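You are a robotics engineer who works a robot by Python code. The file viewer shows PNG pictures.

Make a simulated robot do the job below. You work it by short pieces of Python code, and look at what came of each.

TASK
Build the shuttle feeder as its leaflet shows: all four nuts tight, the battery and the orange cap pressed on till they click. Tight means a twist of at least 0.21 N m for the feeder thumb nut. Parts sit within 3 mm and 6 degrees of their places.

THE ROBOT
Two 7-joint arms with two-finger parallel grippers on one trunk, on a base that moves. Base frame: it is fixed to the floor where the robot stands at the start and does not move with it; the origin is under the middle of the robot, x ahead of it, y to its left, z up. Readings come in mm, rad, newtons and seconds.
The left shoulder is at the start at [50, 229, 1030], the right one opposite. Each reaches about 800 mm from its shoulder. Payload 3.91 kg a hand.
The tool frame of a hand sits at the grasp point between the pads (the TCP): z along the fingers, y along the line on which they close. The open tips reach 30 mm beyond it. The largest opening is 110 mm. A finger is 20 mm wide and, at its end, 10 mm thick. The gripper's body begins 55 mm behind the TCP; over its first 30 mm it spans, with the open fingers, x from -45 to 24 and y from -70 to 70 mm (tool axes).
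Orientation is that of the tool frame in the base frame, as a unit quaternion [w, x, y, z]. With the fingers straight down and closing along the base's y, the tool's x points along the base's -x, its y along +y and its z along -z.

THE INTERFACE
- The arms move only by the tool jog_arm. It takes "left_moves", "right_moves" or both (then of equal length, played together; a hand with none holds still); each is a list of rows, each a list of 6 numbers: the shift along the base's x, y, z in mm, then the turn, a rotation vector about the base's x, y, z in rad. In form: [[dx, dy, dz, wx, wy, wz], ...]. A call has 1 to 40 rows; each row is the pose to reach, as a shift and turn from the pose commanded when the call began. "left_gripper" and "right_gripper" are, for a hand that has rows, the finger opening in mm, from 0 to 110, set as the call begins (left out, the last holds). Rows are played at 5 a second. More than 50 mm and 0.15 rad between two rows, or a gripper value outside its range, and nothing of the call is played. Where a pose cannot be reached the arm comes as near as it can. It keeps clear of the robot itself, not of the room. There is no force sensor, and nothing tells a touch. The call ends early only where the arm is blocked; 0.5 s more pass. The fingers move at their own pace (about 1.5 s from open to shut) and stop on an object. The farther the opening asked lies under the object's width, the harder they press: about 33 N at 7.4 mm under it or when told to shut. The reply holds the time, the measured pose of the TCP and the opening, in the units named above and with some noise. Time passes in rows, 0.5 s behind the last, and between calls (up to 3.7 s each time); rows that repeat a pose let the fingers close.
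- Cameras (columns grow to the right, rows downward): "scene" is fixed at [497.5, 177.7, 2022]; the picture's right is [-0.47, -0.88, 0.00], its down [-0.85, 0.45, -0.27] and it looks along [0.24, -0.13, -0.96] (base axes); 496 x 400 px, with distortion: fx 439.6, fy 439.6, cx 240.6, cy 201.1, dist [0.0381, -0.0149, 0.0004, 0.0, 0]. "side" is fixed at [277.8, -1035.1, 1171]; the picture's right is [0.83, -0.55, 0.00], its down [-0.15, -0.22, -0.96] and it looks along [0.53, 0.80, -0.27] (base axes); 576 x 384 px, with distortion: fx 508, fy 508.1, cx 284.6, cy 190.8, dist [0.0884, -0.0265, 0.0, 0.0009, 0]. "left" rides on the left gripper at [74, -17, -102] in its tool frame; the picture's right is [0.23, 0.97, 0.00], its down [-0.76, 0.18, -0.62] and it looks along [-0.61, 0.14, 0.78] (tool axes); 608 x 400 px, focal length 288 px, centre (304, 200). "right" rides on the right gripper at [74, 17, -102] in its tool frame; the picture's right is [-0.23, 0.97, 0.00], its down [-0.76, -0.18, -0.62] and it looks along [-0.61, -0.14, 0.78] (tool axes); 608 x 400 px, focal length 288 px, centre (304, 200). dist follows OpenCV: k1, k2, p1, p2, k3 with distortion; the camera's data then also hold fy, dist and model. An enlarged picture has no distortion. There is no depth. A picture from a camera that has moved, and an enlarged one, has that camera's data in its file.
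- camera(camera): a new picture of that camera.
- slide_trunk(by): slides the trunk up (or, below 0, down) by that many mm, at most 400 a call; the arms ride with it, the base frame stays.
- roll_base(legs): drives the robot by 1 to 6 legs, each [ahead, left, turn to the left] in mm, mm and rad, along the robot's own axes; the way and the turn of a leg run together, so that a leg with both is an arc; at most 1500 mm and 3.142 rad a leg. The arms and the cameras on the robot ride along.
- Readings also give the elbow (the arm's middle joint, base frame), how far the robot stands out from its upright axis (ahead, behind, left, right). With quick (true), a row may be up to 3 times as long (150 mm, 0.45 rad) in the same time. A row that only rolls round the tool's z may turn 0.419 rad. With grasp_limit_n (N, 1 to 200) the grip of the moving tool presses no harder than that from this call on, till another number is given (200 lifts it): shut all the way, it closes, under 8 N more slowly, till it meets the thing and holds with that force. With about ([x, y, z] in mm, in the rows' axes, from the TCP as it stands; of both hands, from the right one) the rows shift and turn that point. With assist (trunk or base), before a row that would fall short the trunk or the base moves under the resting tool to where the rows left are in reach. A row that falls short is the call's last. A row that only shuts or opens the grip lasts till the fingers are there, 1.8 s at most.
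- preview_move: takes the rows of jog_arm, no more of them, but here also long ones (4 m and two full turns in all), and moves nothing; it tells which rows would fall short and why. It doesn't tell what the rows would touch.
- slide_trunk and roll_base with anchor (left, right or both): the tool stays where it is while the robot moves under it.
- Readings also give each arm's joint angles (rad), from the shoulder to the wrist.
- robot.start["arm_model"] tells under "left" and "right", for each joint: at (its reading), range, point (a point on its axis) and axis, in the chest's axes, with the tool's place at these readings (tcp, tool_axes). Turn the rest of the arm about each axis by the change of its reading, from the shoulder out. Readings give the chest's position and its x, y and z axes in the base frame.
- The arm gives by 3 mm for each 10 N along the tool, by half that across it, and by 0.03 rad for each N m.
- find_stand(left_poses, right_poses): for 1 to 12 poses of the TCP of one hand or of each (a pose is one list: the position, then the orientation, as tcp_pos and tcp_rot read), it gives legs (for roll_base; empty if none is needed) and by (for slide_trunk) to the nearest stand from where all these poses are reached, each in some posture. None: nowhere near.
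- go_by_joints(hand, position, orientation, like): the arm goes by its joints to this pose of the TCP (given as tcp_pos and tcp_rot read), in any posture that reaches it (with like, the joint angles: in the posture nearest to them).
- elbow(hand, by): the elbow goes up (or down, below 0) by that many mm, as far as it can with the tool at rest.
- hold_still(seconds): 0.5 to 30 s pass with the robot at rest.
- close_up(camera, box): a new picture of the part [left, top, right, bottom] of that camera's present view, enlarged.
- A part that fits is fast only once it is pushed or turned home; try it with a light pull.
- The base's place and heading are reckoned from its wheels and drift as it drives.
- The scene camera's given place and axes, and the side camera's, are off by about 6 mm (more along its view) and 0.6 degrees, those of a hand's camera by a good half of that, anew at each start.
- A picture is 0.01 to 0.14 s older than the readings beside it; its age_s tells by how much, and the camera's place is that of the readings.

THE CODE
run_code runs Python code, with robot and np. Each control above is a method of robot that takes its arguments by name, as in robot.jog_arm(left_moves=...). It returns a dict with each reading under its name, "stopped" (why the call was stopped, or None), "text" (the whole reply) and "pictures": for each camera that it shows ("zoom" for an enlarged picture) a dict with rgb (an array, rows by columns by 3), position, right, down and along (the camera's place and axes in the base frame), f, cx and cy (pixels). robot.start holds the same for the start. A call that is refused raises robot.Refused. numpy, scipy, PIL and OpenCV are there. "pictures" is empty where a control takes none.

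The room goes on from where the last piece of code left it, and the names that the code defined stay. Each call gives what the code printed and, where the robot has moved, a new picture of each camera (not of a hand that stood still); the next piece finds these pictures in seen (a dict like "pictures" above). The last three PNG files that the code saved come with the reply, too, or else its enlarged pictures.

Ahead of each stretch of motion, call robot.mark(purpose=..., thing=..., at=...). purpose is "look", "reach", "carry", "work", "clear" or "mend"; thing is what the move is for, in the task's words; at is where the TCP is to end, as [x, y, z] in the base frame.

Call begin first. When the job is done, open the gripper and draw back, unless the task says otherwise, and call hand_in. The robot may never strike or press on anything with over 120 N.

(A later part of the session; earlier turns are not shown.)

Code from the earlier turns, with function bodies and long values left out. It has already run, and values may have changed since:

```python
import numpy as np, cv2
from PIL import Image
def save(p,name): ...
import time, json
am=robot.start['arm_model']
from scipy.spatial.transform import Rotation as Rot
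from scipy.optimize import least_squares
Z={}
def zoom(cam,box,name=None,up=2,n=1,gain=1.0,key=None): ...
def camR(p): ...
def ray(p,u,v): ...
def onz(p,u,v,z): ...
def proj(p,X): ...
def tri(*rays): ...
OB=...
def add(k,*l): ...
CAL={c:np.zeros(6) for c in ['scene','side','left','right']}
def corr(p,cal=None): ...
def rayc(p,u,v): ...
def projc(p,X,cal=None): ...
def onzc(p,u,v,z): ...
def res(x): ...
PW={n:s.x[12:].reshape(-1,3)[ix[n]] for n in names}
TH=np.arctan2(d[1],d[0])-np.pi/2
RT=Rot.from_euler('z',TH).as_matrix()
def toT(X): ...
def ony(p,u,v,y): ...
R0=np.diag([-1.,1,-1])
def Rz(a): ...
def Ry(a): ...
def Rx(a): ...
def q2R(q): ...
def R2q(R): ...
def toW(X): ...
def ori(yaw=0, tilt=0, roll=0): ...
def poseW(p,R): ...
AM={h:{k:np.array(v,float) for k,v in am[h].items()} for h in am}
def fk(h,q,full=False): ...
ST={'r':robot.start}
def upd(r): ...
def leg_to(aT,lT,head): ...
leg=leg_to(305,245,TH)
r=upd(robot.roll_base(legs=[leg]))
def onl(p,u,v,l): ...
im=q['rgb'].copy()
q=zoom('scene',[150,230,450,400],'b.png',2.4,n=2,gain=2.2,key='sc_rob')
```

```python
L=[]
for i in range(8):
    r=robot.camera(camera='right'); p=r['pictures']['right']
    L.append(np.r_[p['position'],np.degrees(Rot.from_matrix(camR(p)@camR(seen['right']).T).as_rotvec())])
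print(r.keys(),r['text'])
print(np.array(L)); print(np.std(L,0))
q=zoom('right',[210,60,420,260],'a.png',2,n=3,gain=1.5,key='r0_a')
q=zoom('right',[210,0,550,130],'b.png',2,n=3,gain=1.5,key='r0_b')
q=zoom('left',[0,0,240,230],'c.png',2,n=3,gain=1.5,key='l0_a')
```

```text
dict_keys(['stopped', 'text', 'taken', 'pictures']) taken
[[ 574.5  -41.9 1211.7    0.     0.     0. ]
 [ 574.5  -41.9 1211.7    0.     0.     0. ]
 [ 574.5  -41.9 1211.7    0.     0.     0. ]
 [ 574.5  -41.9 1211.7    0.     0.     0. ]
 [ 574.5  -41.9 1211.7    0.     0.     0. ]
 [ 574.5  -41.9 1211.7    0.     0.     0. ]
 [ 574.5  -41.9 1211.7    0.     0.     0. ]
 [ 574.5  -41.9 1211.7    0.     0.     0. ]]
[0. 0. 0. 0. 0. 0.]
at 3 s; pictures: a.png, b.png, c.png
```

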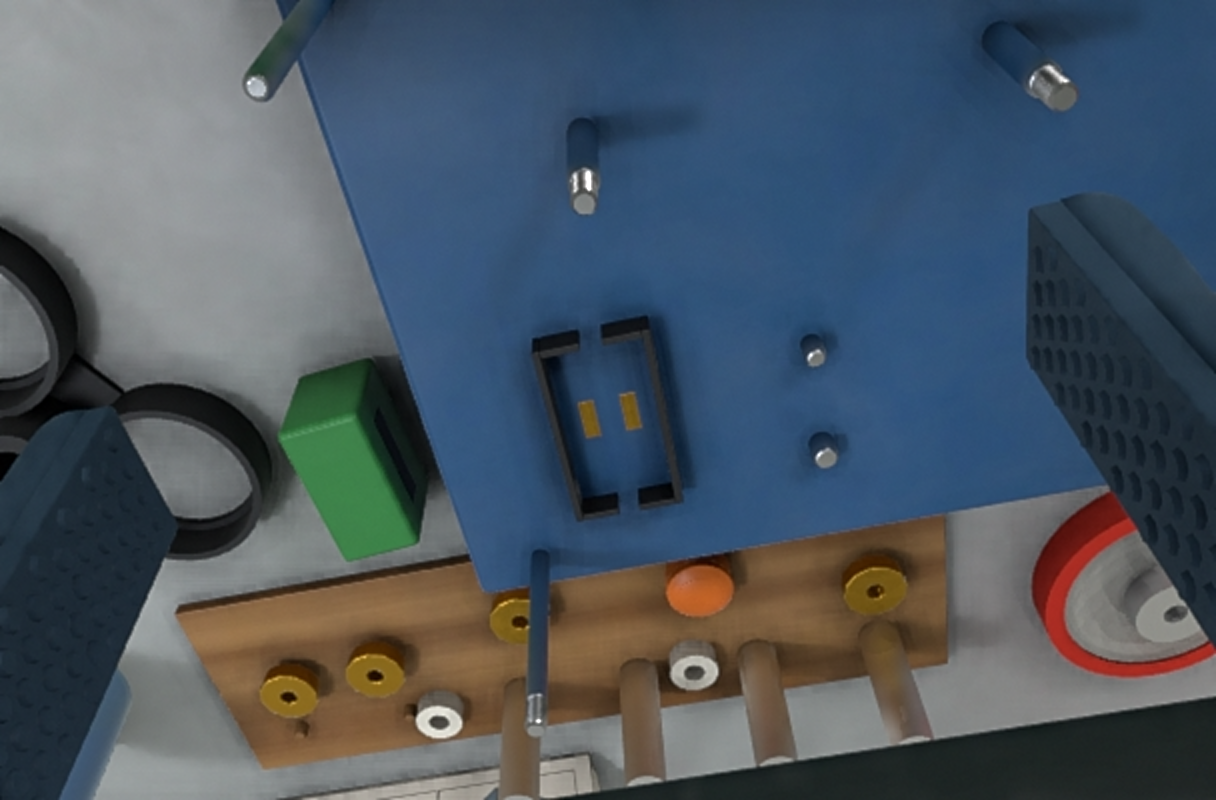

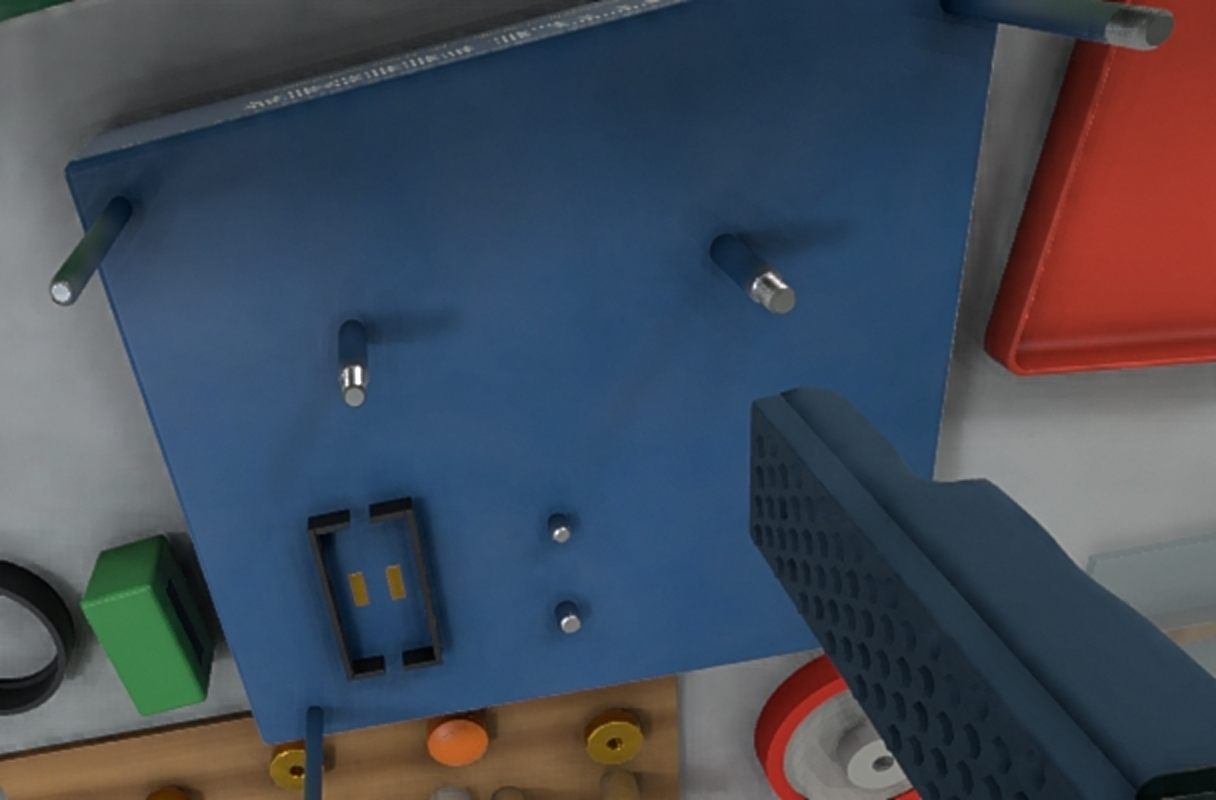

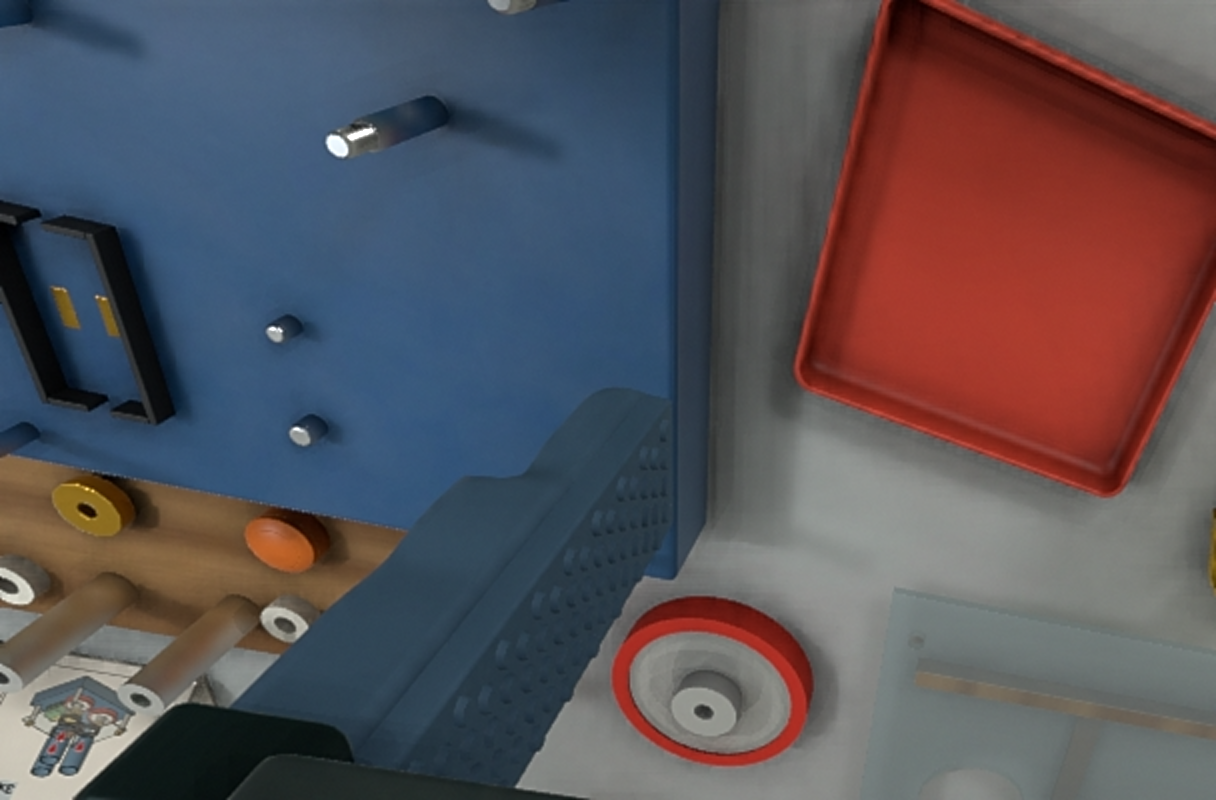

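```python
print(seen['left']['position'],seen['right']['position'])
def mosaic(qs,name,cols=2):
    ims=[q['rgb'] if isinstance(q,dict) else q for q in qs]
    while len(ims)%cols: ims.append(np.zeros_like(ims[0]))
    Image.fromarray(np.vstack([np.hstack(ims[i:i+cols]) for i in range(0,len(ims),cols)])).save(name)
a=zoom('right',[140,145,241,211],None,1,n=3,gain=2.5,key='rf1');b=zoom('right',[385,95,486,161],None,1,n=3,gain=2.5,key='rf2')
c=zoom('left',[130,100,231,166],None,1,n=3,gain=2.5,key='lf1');d=zoom('left',[365,145,466,211],None,1,n=3,gain=2.5,key='lf2')
mosaic([a,b,c,d],'a.png')
q=zoom('left',[235,50,490,255],'b.png',2,n=3,gain=1.6,key='l0_b')
q=zoom('left',[325,120,430,195],'c.png',2,n=3,gain=1.6,key='l0_c')
```

```text
[ 689.   246.2 1233.6] [ 574.5  -41.9 1211.7]
at 3 s; pictures: a.png, b.png, c.png
```

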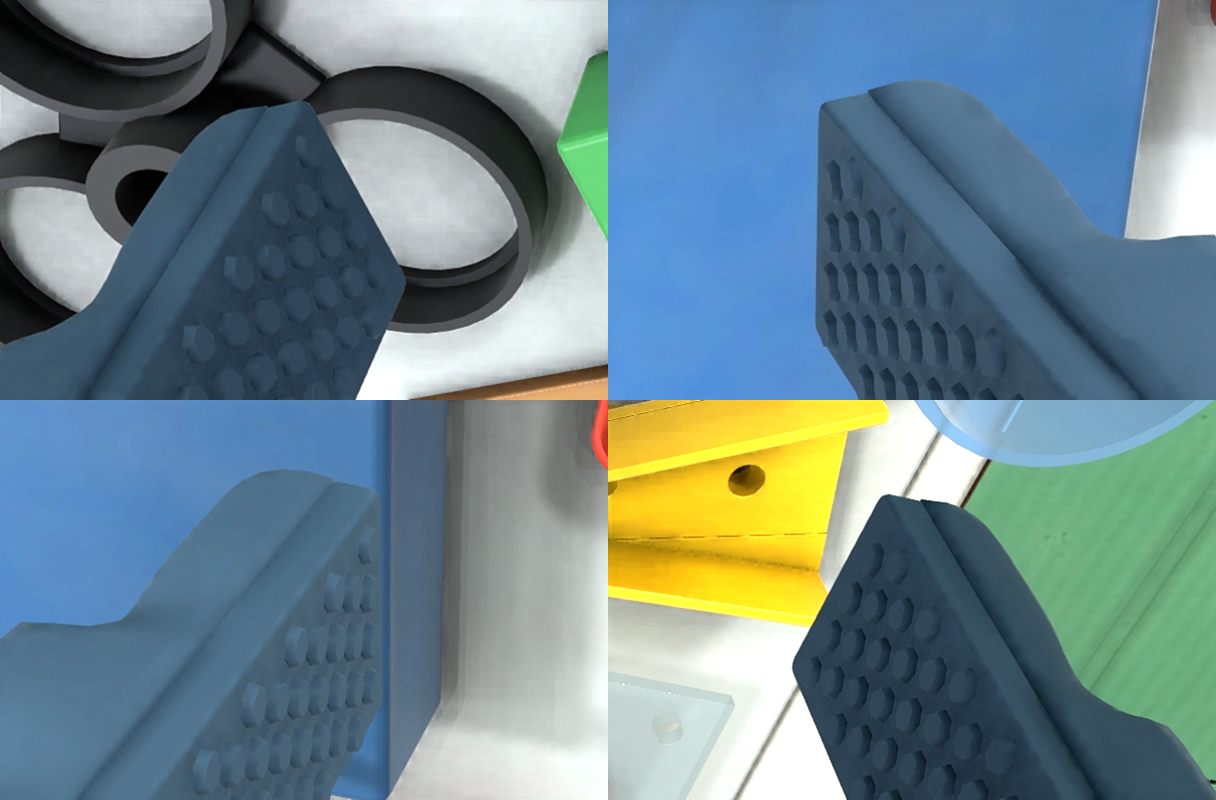

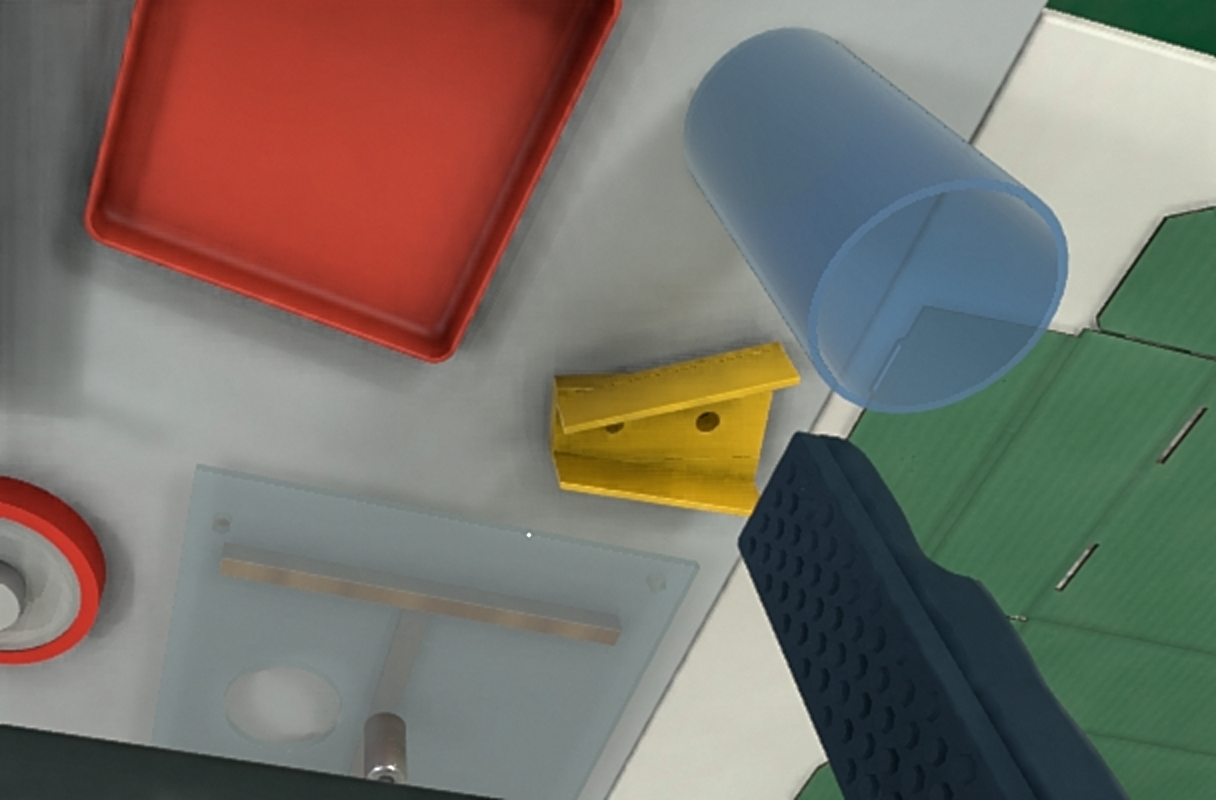

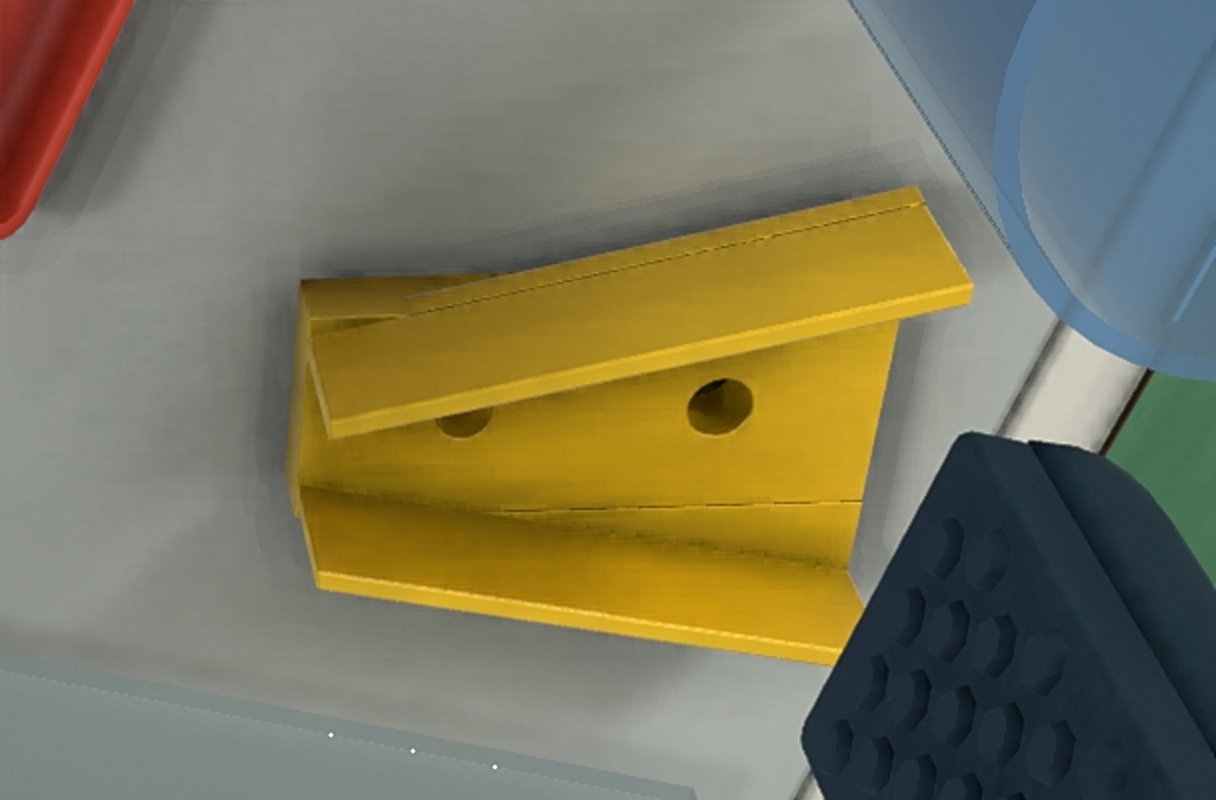

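```python
src='''
CN={'right':(np.array([74.,17.3,-101.8]),np.array([[-0.2277,0.9737,0],[-0.7608,-0.1779,-0.6241],[-0.6077,-0.1421,0.7813]]).T),
    'left':(np.array([74.,-17.3,-101.8]),np.array([[0.2277,0.9737,0],[-0.7608,0.1779,-0.6241],[-0.6077,0.1421,0.7813]]).T)}
for h in CN:
    U,_,Vt=np.linalg.svd(CN[h][1]); CN[h]=(CN[h][0],U@Vt)
CAMS=['scene','side','left','right']
def standT(so):
    R=Rot.from_rotvec([so[4],so[5],so[2]]).as_matrix(); c=np.array([750.,200,850])
    return R, c-R@c+np.array([so[0],so[1],so[3]])
def pose_key(p): return (p['cam'],p.get('stand',0))+tuple(np.round(np.r_[p['position'],p['along']],4))
def nomT(p):
    return toT(np.array(p['position'],float)), RT.T@camR(p)
def camT(p,cal=None,so=None,pn=None):
    """true camera pose in table axes"""
    c=(cal or CAL)[p['cam']]; o,R=nomT(p)
    if p['cam'] in CN:
        Rs,ts=standT(SO[p['stand']] if so is None else so); o=Rs@o+ts; R=Rs@R
        n=PN.get(pose_key(p)) if pn is None else pn
        if n is not None: o=o+n[:3]; R=Rot.from_rotvec(n[3:]).as_matrix()@R
    return o+R@c[:3], R@Rot.from_rotvec(c[3:]).as_matrix()
def camTool(h,cal=None):
    c=(cal or CAL)[h]; o,R=CN[h]
    return o+R@c[:3], R@Rot.from_rotvec(c[3:]).as_matrix()
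def toolT(p):
    o,R=camT(p); oc,Rc=camTool(p['cam']); Rt=R@Rc.T
    return o-Rt@oc, Rt
def pj(p,X,oR=None):
    o,R=oR or camT(p); c=(np.asarray(X,float)-o)@R
    return np.stack([p['cx']+p['f']*c[...,0]/c[...,2],p['cy']+p['f']*c[...,1]/c[...,2]],-1)
def ry(p,u,v,oR=None):
    o,R=oR or camT(p); d=R@np.array([(u-p['cx'])/p['f'],(v-p['cy'])/p['f'],1.0]); return o,d/np.linalg.norm(d)
def oz(p,u,v,z,oR=None):
    o,d=ry(p,u,v,oR); return o+d*(z-o[2])/d[2]
def BA(verbose=True,thr=3.0):
    global PT,FW
    cnt={}
    for o in OB: cnt.setdefault(o[0],set()).add(pose_key(Z[o[1]]))
    names=sorted(n for n in cnt if len(cnt[n])>1); ix={n:i for i,n in enumerate(names)}
    ob=[o for o in OB if o[0] in ix]
    for n in names:
        if n not in PT: PT[n]=tri(*[ry(Z[o[1]],o[2],o[3]) for o in ob if o[0]==n])[0]
    pks=sorted(set(o[1] for o in ob)); poses=sorted(set(pose_key(Z[k]) for k in pks)); pi={k:i for i,k in enumerate(poses)}
    rep={pose_key(Z[k]):Z[k] for k in pks}
    o0=np.array([nomT(rep[k])[0] for k in poses]); Rn=np.array([nomT(rep[k])[1] for k in poses])
    ci=np.array([CAMS.index(k[0]) for k in poses]); hand=ci>=2; sts=sorted(SO); si=np.array([sts.index(k[1]) if k[0] in CN else 0 for k in poses])
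    oi=np.array([pi[pose_key(Z[o[1]])] for o in ob]); xi=np.array([ix[o[0]] for o in ob])
    f=np.array([Z[o[1]]['f'] for o in ob]); uv=np.array([[o[2]-Z[o[1]]['cx'],o[3]-Z[o[1]]['cy']] for o in ob])
    sg=np.array([(o[4] if len(o)>4 else 1.5) for o in ob])
    nh=int(hand.sum()); ns=len(sts)
    def unpack(x):
        return x[:24].reshape(4,6),x[24:24+6*ns].reshape(ns,6),x[24+6*ns:24+6*ns+6*nh].reshape(nh,6),x[24+6*ns+6*nh],x[25+6*ns+6*nh:].reshape(-1,3)
    def res(x):
        cal,so,pn,fw,X=unpack(x); o=o0.copy();R=Rn.copy()
        Rs=Rot.from_rotvec(so[:,[4,5,2]]).as_matrix(); c=np.array([750.,200,850]); ts=c-Rs@c+so[:,[0,1,3]]
        o[hand]=np.einsum('nij,nj->ni',Rs[si[hand]],o[hand])+ts[si[hand]]+pn[:,:3]
        R[hand]=Rot.from_rotvec(pn[:,3:]).as_matrix()@Rs[si[hand]]@R[hand]
        o=o+np.einsum('nij,nj->ni',R,cal[ci,:3]); R=R@Rot.from_rotvec(cal[:,3:]).as_matrix()[ci]
        cc=np.einsum('ni,nij->nj',X[xi]-o[oi],R[oi])
        r=[((f[:,None]*cc[:,:2]/cc[:,2:]-uv)/sg[:,None]).ravel()]
        r+=[(cal[:2,:3]/[4,4,6]).ravel(),(cal[:2,3:]/0.008).ravel(),(cal[2:,:3]/[2.2,2.2,3]).ravel(),(cal[2:,3:]/0.005).ravel()]
        r+=[(so/[8,8,0.01,0.3,0.0005,0.0005]).ravel(),(pn/PNS).ravel(),[(fw-10)/0.7]]
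        cd=dict(zip(CAMS,cal)); ct={h:camTool(h,cd) for h in CN}
        for pk,u,v,sx,y in FOB:
            r.append((pj(Z[pk],[sx*fw,y,30],ct[Z[pk]['cam']])-[u,v])/2.5)
        for a,b,s in VERT:
            if a in ix and b in ix: r.append((X[ix[a]]-X[ix[b]])[:2]/s)
        for grp,s in LEVEL:
            zz=np.array([X[ix[g]][2] for g in grp if g in ix])
            if len(zz)>1: r.append((zz-zz.mean())/s)
        return np.concatenate(r)
    x0=np.r_[np.concatenate([CAL[c] for c in CAMS]),np.concatenate([SO[s] for s in sts]),np.concatenate([PN.get(k,np.zeros(6)) for k in poses if k[0] in CN]),FW,np.concatenate([PT[n] for n in names])]
    s=least_squares(res,x0,x_scale='jac',loss='soft_l1',f_scale=1.5,max_nfev=40)
    cal,so,pn,FW,X=unpack(s.x)
    for i,c in enumerate(CAMS): CAL[c]=cal[i].copy()
    for i,k in enumerate(sts): SO[k]=so[i].copy()
    for k,v in zip([k for k in poses if k[0] in CN],pn): PN[k]=v.copy()
    for n in names: PT[n]=X[ix[n]].copy()
    if verbose:
        for c in CAMS: print(c,CAL[c][:3],np.degrees(CAL[c][3:]))
        for k in sts: print('stand',k,SO[k][[0,1,3]],np.degrees(SO[k][[4,5,2]]))
        print('pose noise rms',np.sqrt((pn[:,:3]**2).mean(0)),np.degrees(np.sqrt((pn[:,3:]**2).mean(0))),'fw',FW,'rms',np.sqrt(np.mean(s.fun**2)))
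        e=s.fun[:2*len(ob)].reshape(-1,2)*sg[:,None]
        for o,ee,g in zip(ob,e,sg):
            if np.linalg.norm(ee)>thr*g: print('  bad',o[:2],ee)
    return s
'''
exec(src)
SO={0:np.zeros(6)};PN={};FW=10.;PT={n:toT(PW[n]) for n in PW};STAND=0
PNS=np.array([.3,.3,.3,.0007,.0007,.0007])
for k in Z: Z[k]['stand']=0
VERT=[(a+'t',a+'b',0.5) for a in ['FL','FR','BL','BR','AL','AR']]
LEVEL=[(['S1','S2','S3','S4'],.2),(['N1','N2','N3','N4'],.2),(['T1','T2','T3'],.3),(['CR1','CR2','CR3'],.5),(['PcA','PcB','PcC','PcD','PH'],.6),(['ALt','ARt'],.3),(['FLt','BRt'],.3),(['FRt','BLt'],.3),(['FLb','FRb','BLb','BRb','ALb','ARb'],.7),(['B1','B2'],.2),(['W1','W2'],.2),(['P1t','P2t'],.3),(['K1','K2'],.2)]
FOB=[('rf1',307,99,1,-55),('rf1',408,280,-1,-55),('rf2',819-608,103,1,55),('rf2',815-608,331,-1,55),('lf1',379,489-400,1,-55),('lf1',376,705-400,-1,-55),('lf2',884-608,493-400,1,55),('lf2',791-608,667-400,-1,55)]
add('FRt',('r0_a',256,87),('r0_b',62,292));add('ARt',('r0_a',584,203),('r0_b',354,396));add('ALt',('r0_a',1062,96),('r0_b',782,300),('l0_a',337,145))
add('FLt',('r0_b',1159,27));add('P1t',('r0_a',816,356),('l0_a',275,333));add('P2t',('r0_a',826,458),('l0_a',300,435));add('BRt',('r0_a',536,729))
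add('N1',('r0_a',876,591));add('N2',('r0_a',519,622),('l0_a',88,511));add('N3',('r0_a',375,675));add('N4',('r0_a',289,696))
add('B1',('r0_a',694,672),('l0_a',285,625));add('B2',('r0_a',439,721),('l0_a',9,586),('sc_rack',826,364));add('W1',('r0_a',1176,613),('l0_a',704,711))
add('S3',('l0_a',140,698));add('T1',('l0_b',938,297));add('PcD',('l0_b',699,565));add('PcC',('l0_b',197,467),('sc_plate',915,719));add('PH',('l0_b',282,706))
add('K1',('r0_a',590,419),('sc_rack',557.5,912),('l0_a',66,308));add('K2',('r0_a',630,411),('sc_rack',608,904.5))
add('chB',('l0_c',720,406.5),('sc_chute',393,259.5));add('chS',('l0_c',464,412),('sc_chute',534,198.5))
add('ch2',('l0_c',971,293));add('ch3',('l0_c',331,430));add('ch4',('l0_c',318,581))
t=time.time();s=BA();print(time.time()-t)
for n in sorted(PT): print(n,PT[n])
```

```text
scene [-1.85 -0.3   8.39] [ 0.07 -0.67  0.38]
side [ 0.34  4.33 -1.56] [-0.29 -0.33 -0.44]
left [ 0.27 -0.56  2.61] [-0.22 -0.02  0.22]
right [ 0.36 -0.63  9.76] [ 0.22 -0.06 -0.01]
stand 0 [-5.39  0.22  0.03] [ 0.01  0.   -0.12]
pose noise rms [0.02 0.01 0.08] [0.   0.01 0.  ] fw 9.610027210869836 rms 1.844512549040995
  bad ('K1', 'r0_a') [16.48 -2.06]
  bad ('K1', 'sc_rack') [32.75 -1.06]
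  bad ('K2', 'r0_a') [-35.04   9.5 ]
  bad ('K2', 'sc_rack') [-3.92  2.42]
5.609459400177002
ALb [679.52 254.94 821.88]
ALt [679.61 254.9  882.73]
ARb [679.52 122.97 821.86]
ARt [679.65 122.93 882.79]
B1 [971.96 118.63 777.61]
B2 [978.08 -18.62 777.57]
BLb [847.69 308.75 822.13]
BLt [847.58 308.76 916.82]
BRb [847.25  68.5  822.12]
BRt [847.23  68.69 920.99]
CH [ 774.72 -143.64  797.83]
CR1 [804.91 -90.35 782.99]
CR2 [ 804.55 -196.49  781.83]
CR3 [ 714.54 -143.23  782.53]
FLb [621.55 323.26 822.06]
FLt [621.46 323.28 920.98]
FRb [621.38  54.9  822.17]
FRt [621.45  54.87 916.9 ]
K1 [782.27 110.07 830.17]
K2 [782.85 105.52 830.15]
N1 [935.08 211.58 780.65]
N2 [916.65  41.08 780.69]
N3 [935.57 -39.74 780.69]
N4 [939.93 -87.99 780.67]
P1t [772.54 188.84 832.94]
P2t [816.74 188.48 832.97]
PH [1024.6   508.59  777.39]
PP [1025.13  569.98  827.87]
PcA [1175.16  698.82  776.93]
PcB [1174.39  439.27  776.98]
PcC [873.43 439.66 777.03]
PcD [874.69 698.24 777.11]
RkFR [ 885.58 -131.14  764.22]
S1 [977.13 213.23 845.43]
S2 [976.89 151.25 845.46]
S3 [976.51  88.93 845.43]
S4 [976.31  27.08 845.46]
T1 [666.87 645.58 927.19]
T2 [1125.69  153.64  927.22]
T3 [ 927.49 -217.67  927.26]
W1 [968.69 346.38 793.26]
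cBL [863.11 337.15 819.91]
cBR [862.31  40.09 821.01]
cFL [606.4  337.76 820.19]
cFR [606.49  40.51 819.82]
cFRb [605.97  38.69 764.45]
ch1 [824.67 706.71 798.8 ]
ch2 [755.13 687.6  798.8 ]
ch3 [801.74 597.49 799.03]
ch4 [829.77 604.94 799.96]
chB [796.45 669.87 772.38]
chS [807.87 627.57 771.96]
at 3 s; pictures: none, as the robot has not moved
```

```python
OB=[o for o in OB if o[0] not in('K1','K2')]
add('K2',('r0_a',590,419),('sc_rack',608,904.5),('l0_a',66,308));add('K1',('r0_a',630,411),('sc_rack',557.5,912))
del PT['K1'],PT['K2']
s=BA()
for pk,u,v,sx,y in FOB:
    print(pk,sx,y,pj(Z[pk],[sx*FW,y,30],camTool(Z[pk]['cam']))-[u,v], pj(Z[pk],[sx*FW,y,30],CN[Z[pk]['cam']])-[u,v])
for n in ['FLt','FRt','BLt','BRt','ALt','ARt','FLb','S1','N1','K1','K2']: print(n,PT[n])
```

```text
scene [-1.95 -0.3   8.5 ] [ 0.06 -0.65  0.37]
side [ 0.35  4.33 -1.67] [-0.29 -0.34 -0.44]
left [ 0.3  -0.53  2.6 ] [-0.21 -0.03  0.22]
right [ 0.38 -0.62  9.77] [ 0.22 -0.07 -0.01]
stand 0 [-5.54  0.05  0.03] [ 0.01  0.   -0.13]
pose noise rms [0.02 0.01 0.09] [0.   0.01 0.  ] fw 9.609670808292295 rms 0.49396651105761946
rf1 1 -55 [ 0.22 -0.43] [45.54  1.04]
rf1 -1 -55 [-0.29  1.04] [36.   -8.77]
rf2 1 55 [-0.18 -0.16] [-46.81  23.18]
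rf2 -1 55 [ 0.22 -0.21] [-42.94   6.02]
lf1 1 -55 [-1.58 -0.08] [16.61  7.08]
lf1 -1 -55 [ 4.01 -0.92] [19.74  1.92]
lf2 1 55 [-0.56  0.22] [-8.54  7.04]
lf2 -1 55 [-0.65  0.51] [-7.    4.23]
FLt [621.31 323.09 921.  ]
FRt [621.3   54.7  916.92]
BLt [847.42 308.58 916.84]
BRt [847.08  68.52 921.  ]
ALt [679.44 254.69 882.76]
ARt [679.5  122.75 882.82]
FLb [621.41 323.06 822.09]
S1 [976.96 213.06 845.46]
N1 [934.89 211.38 780.69]
K1 [786.14 118.57 822.14]
K2 [786.13 102.65 822.13]
at 3 s; pictures: none, as the robot has not moved
```

```python
src=src.replace('cal[:2,:3]/[4,4,6]','cal[:2,:3]/[4,4,10]').replace('cal[2:,:3]/[2.2,2.2,3]','cal[2:,:3]/[2.2,2.2,7]')
exec(src); s=BA()
def cur(h):
    r=ST['r']; return toT(r[h+'_tcp_pos']), RT.T@q2R(r[h+'_tcp_rot'])
def chestT():
    r=ST['r']; return toT(r['chest position']), RT.T@np.array(r['chest axes']).T
print(chestT())
def yaw_of(R):
    M=R@R0.T; return np.degrees(np.arctan2(-M[0,1],M[1,1]))
def hypo(h,stand,wps):
    # wps: (pos, yaw, tilt) in table axes for a robot standing at (a,l,heading,z)
    c,Rc=chestT(); p0,Rr=cur(h); rows=[]; M=Rc@Rz(-stand[2])
    for p,yaw,tilt in wps:
        pp=c+M@(np.array(p,float)-[stand[0],stand[1],stand[3]]); R=M@ori(yaw,tilt)
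        rows.append([float(v) for v in np.r_[toW(pp-p0),toW(Rot.from_matrix(R@Rr.T).as_rotvec())]])
    return robot.preview_move(**{h+'_moves':rows})
for ac in (360,380,400):
    r=hypo('left',(ac,200,0,1030),[([700,400,1050],0,0)]+[([621,323,950],y,0) for y in (0,30,60,90,120,60,0,-30,-60,-90,-120,-150)])
    print(ac,r['text']); 
print(r.keys())
```

```text
scene [-1.63 -0.6   9.  ] [ 0.07 -0.64  0.39]
side [ 0.36  4.37 -1.78] [-0.29 -0.32 -0.44]
left [ 0.32 -0.51  2.64] [-0.2  -0.04  0.22]
right [ 0.37 -0.62  9.79] [ 0.22 -0.06 -0.01]
stand 0 [-5.19 -0.54  0.02] [ 0.01 -0.   -0.15]
pose noise rms [0.02 0.02 0.08] [0.   0.01 0.  ] fw 9.60771317218061 rms 0.46438810018790994
(array([ 298.37,  242.07, 1029.6 ]), array([[ 1.  , -0.01,  0.  ],
       [ 0.01,  1.  ,  0.  ],
       [-0.  , -0.  ,  1.  ]]))
360 left hand would fall short: row 6, 7 (row 6: joint 2, 7 at its end (1 is at the shoulder); short by 2.0 mm and 0.401 rad; another posture of the arm reaches the last pose; with assist the robot looks for a place from which the rows are in reach)
380 left hand would fall short: row 6, 7 (row 6: joint 2, 7 at its end (1 is at the shoulder); short by 2.0 mm and 0.419 rad; another posture of the arm reaches the last pose; with assist the robot looks for a place from which the rows are in reach)
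400 left hand would fall short: row 2, 3, 6, 7, 8, 9, 10, 11, 12, 13 (row 2: the arm would meet the robot's body; short by 15.0 mm and 0.0 rad; another posture of the arm reaches the last pose; with assist the robot looks for a place from which the rows are in reach)
dict_keys(['stopped', 'text', 'left hand would fall short', 'pictures'])
at 3 s; pictures: scene, side
```

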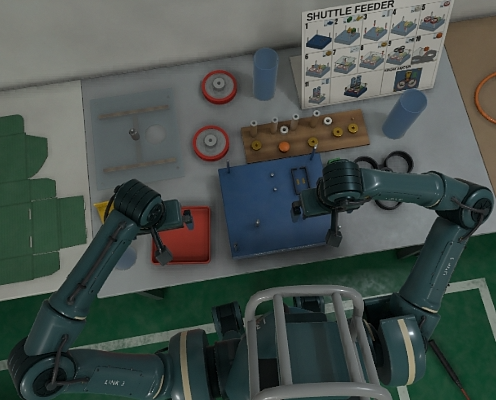

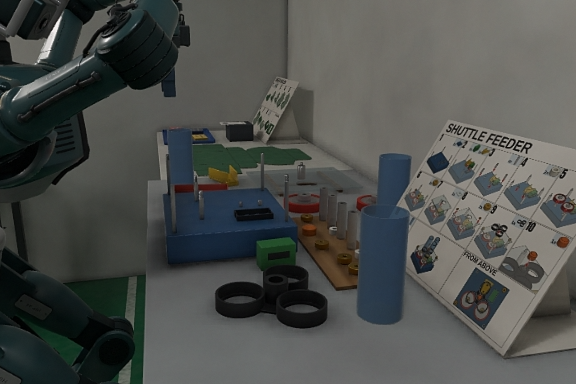

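```python
S=(378,200,0,1030)
tests={'left':{
 'chute':[([815,605,900],-75,0),([815,605,795],-75,0),([815,605,950],-75,0),([770,350,1000],-140,0),([755,189,950],-180,0),([755,189,855],-180,0)],
 'S1':[([900,300,1000],0,0),([977,213,850],0,0),([977,213,900],0,0),([847,309,1020],0,0),([621,323,1020],0,0),([621,323,900],0,0)],
 'W1':[([900,340,950],0,0),([969,346,808],0,0),([950,340,950],0,0),([680,255,960],0,0),([680,255,880],0,0)],
 'plate0':[([900,500,950],0,0),([1025,570,815],0,0)],
 'plate15':[([900,500,950],0,15),([1022,570,815],0,15),([1000,550,900],0,15),([850,400,1000],45,15),([734,186,1000],90,15),([734,186,945],90,15)],
 'N1':[([900,300,950],0,0),([935,211,797],0,0)],
 'T1':[([667,645,1000],0,0),([667,645,920],0,0),([667,645,1110],0,0),([704,241,1110],0,0)],
},'right':{
 'bat':[([805,-5,900],0,0),([805,-5,810],0,0),([805,-5,950],0,0),([795,111,950],0,0),([795,111,870],0,0)],
 'S':[([900,50,1000],0,0),([977,27,850],0,0),([977,89,850],0,0),([977,151,850],0,0),([977,151,900],0,0),([847,69,1020],0,0),([621,55,1020],0,0),([621,55,900],0,0)],
 'B':[([900,50,1000],0,0),([972,119,797],0,0),([978,-19,797],0,0),([680,123,930],0,0),([680,123,853],0,0),([680,255,930],0,0),([680,255,853],0,0)],
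 'nutR':[([700,100,1000],0,0)]+[([680,123,900],y,0) for y in (0,45,90,135,180,90,0,-45,-90,-135,-180)],
 'nutFL':[([700,300,1000],0,0)]+[([621,323,950],y,0) for y in (0,45,90,135,180,90,0,-45,-90,-135,-180)],
 'T3':[([900,-200,1000],0,0),([927,-218,920],0,0),([880,-150,1110],0,0),([704,137,1110],0,0)],
 'T2':[([900,100,1050],10,30),([1125,154,920],15,45),([1050,154,1100],15,45),([794,189,1110],30,45)],
}}
for h in tests:
    for k,w in tests[h].items():
        print(h,k,hypo(h,S,w)['text'][:260])
```

```text
left chute left hand would fall short: row 5, 6 (row 5: joint 1, 2 at its end (1 is at the shoulder); short by 114.0 mm and 0.471 rad; another posture of the arm reaches the last pose; with assist the robot looks for a place from which the rows are in reach)
left S1 left hand would fall short: row 1, 2, 3, 4, 5 (row 1: joint 2 at its end (1 is at the shoulder); short by 95.0 mm and 0.0 rad; another posture of the arm reaches the last pose; with assist the robot looks for a place from which the rows are in reach)
left W1 left hand would fall short: row 1, 2, 3, 4, 5 (row 1: joint 1, 2 at its end (1 is at the shoulder); short by 46.0 mm and 0.0 rad; another posture of the arm reaches the last pose; with assist the robot looks for a place from which the rows are in reach)
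left plate0 left hand would fall short: row 2 (row 2: joint 1, 2 at its end (1 is at the shoulder); short by 87.0 mm and 0.0 rad; no clear posture reaches the last pose from here; it does with the base 100.0 mm ahead and 0.0 to the left; it does with the tool turned by [-
left plate15 left hand would fall short: row 2, 5, 6 (row 2: joint 1, 2 at its end (1 is at the shoulder); short by 24.0 mm and 0.0 rad; the last pose is in reach with the trunk moved by 100.0 mm; with assist the robot looks for a place from which the rows are in reach)
left N1 left hand would fall short: row 1, 2 (row 1: joint 1, 2 at its end (1 is at the shoulder); short by 93.0 mm and 0.0 rad; another posture of the arm reaches the last pose; with assist the robot looks for a place from which the rows are in reach)
left T1 left hand would fall short: row 4 (row 4: joint 2 at its end (1 is at the shoulder); short by 64.0 mm and 0.0 rad; another posture of the arm reaches the last pose; with assist the robot looks for a place from which the rows are in reach)
right bat every row is in reach
right S right hand would fall short: row 8 (row 8: joint 4 at its end (1 is at the shoulder); short by 20.0 mm and 0.0 rad; the last pose is in reach with the trunk moved by -50.0 mm; with assist the robot looks for a place from which the rows are in reach)
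right B every row is in reach
right nutR right hand would fall short: row 5, 6 (row 5: joint 7 at its end (1 is at the shoulder); short by 0.0 mm and 0.768 rad; another posture of the arm reaches the last pose; with assist the robot looks for a place from which the rows are in reach)
right nutFL right hand would fall short: row 5, 6 (row 5: joint 6, 7 at its end (1 is at the shoulder); short by 1.0 mm and 0.454 rad; another posture of the arm reaches the last pose; with assist the robot looks for a place from which the rows are in reach)
right T3 every row is in reach
right T2 every row is in reach
at 3 s; pictures: scene, side
```

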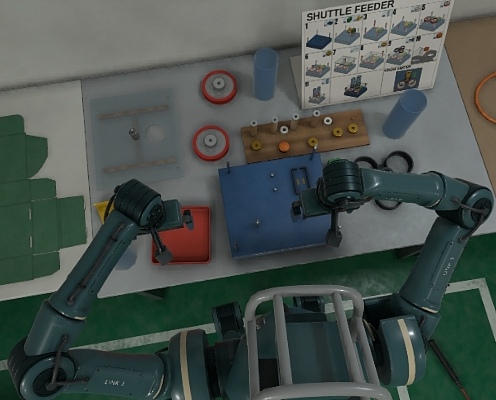

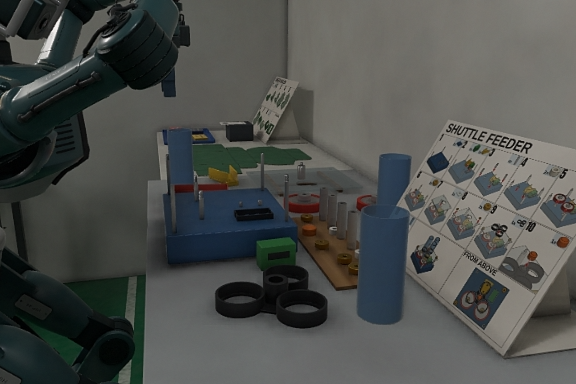

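```python
ct=camTool('right')
for uv in [(781,393),(830,393),(870,430),(915,472),(935,481),(987,480),(1060,560),(1170,640),(1216,680)]:
    o,d=ry(Z['r0_b'],*uv,oR=ct); print(uv,[o+d*(x-o[0])/d[0] for x in (10,7)])
for h in ['right']:
    for q4 in (0.035,0.2,0.4,0.6,2.3,2.513):
        q=AM[h]['at'].copy();q[3]=q4;P,R,pts,ax=fk(h,q,True);print(q4,np.linalg.norm(pts[5]-pts[1]))
q=zoom('scene',[285,150,385,255],'a.png',2.2,n=2,gain=2.2,key='sc_hand')
q=zoom('side',[120,0,230,110],'b.png',2,n=2,gain=2.4,key='si_hand')
im=Z['sc_hand']['rgb'].copy(); p,R=toolT(Z['r0_a'])
def drawbox(im,q,p,R,lo,hi,col=(255,0,0)):
    C=np.array([[x,y,z] for x in (lo[0],hi[0]) for y in (lo[1],hi[1]) for z in (lo[2],hi[2])],float)
    U=pj(q,C@R.T+p)
    for i in range(8):
        for j in range(i):
            if bin(i^j).count('1')==1: cv2.line(im,tuple(np.round(U[i]*16).astype(int).tolist()),tuple(np.round(U[j]*16).astype(int).tolist()),col,1,cv2.LINE_AA,4)
Z['sc_hand']['stand']=0
drawbox(im,Z['sc_hand'],p,R,(-45,-70,-85),(24,70,-55));drawbox(im,Z['sc_hand'],p,R,(-10,55,-55),(10,65,30),(255,255,0));drawbox(im,Z['sc_hand'],p,R,(62,-3,-135),(105,40,-92),(0,255,0))
Image.fromarray(im).save('a.png')
```

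```text
(781, 393) [array([10.  , 58.32, 29.5 ]), array([ 7.  , 60.47, 35.83])]
(830, 393) [array([10.  , 63.06, 26.69]), array([ 7.  , 65.45, 32.87])]
(870, 430) [array([10.  , 63.33, 15.6 ]), array([ 7.  , 65.74, 21.21])]
(915, 472) [array([10.  , 63.57,  4.79]), array([ 7.  , 65.99,  9.85])]
(935, 481) [array([10.  , 64.44,  2.29]), array([ 7.  , 66.91,  7.22])]
(987, 480) [array([10.  , 68.55,  0.55]), array([ 7.  , 71.23,  5.39])]
(1060, 560) [array([ 10.  ,  67.46, -14.73]), array([  7.  ,  70.08, -10.67])]
(1170, 640) [array([ 10.  ,  68.81, -27.58]), array([  7.  ,  71.5 , -24.18])]
(1216, 680) [array([ 10.  ,  68.87, -32.81]), array([  7.  ,  71.57, -29.68])]
0.035 610.5910165800733
0.2 610.9330539687885
0.4 605.779457866931
0.6 594.5747809852631
2.3 285.84689816320656
2.513 226.83526746251823
at 3 s; pictures: b.png, a.png
```

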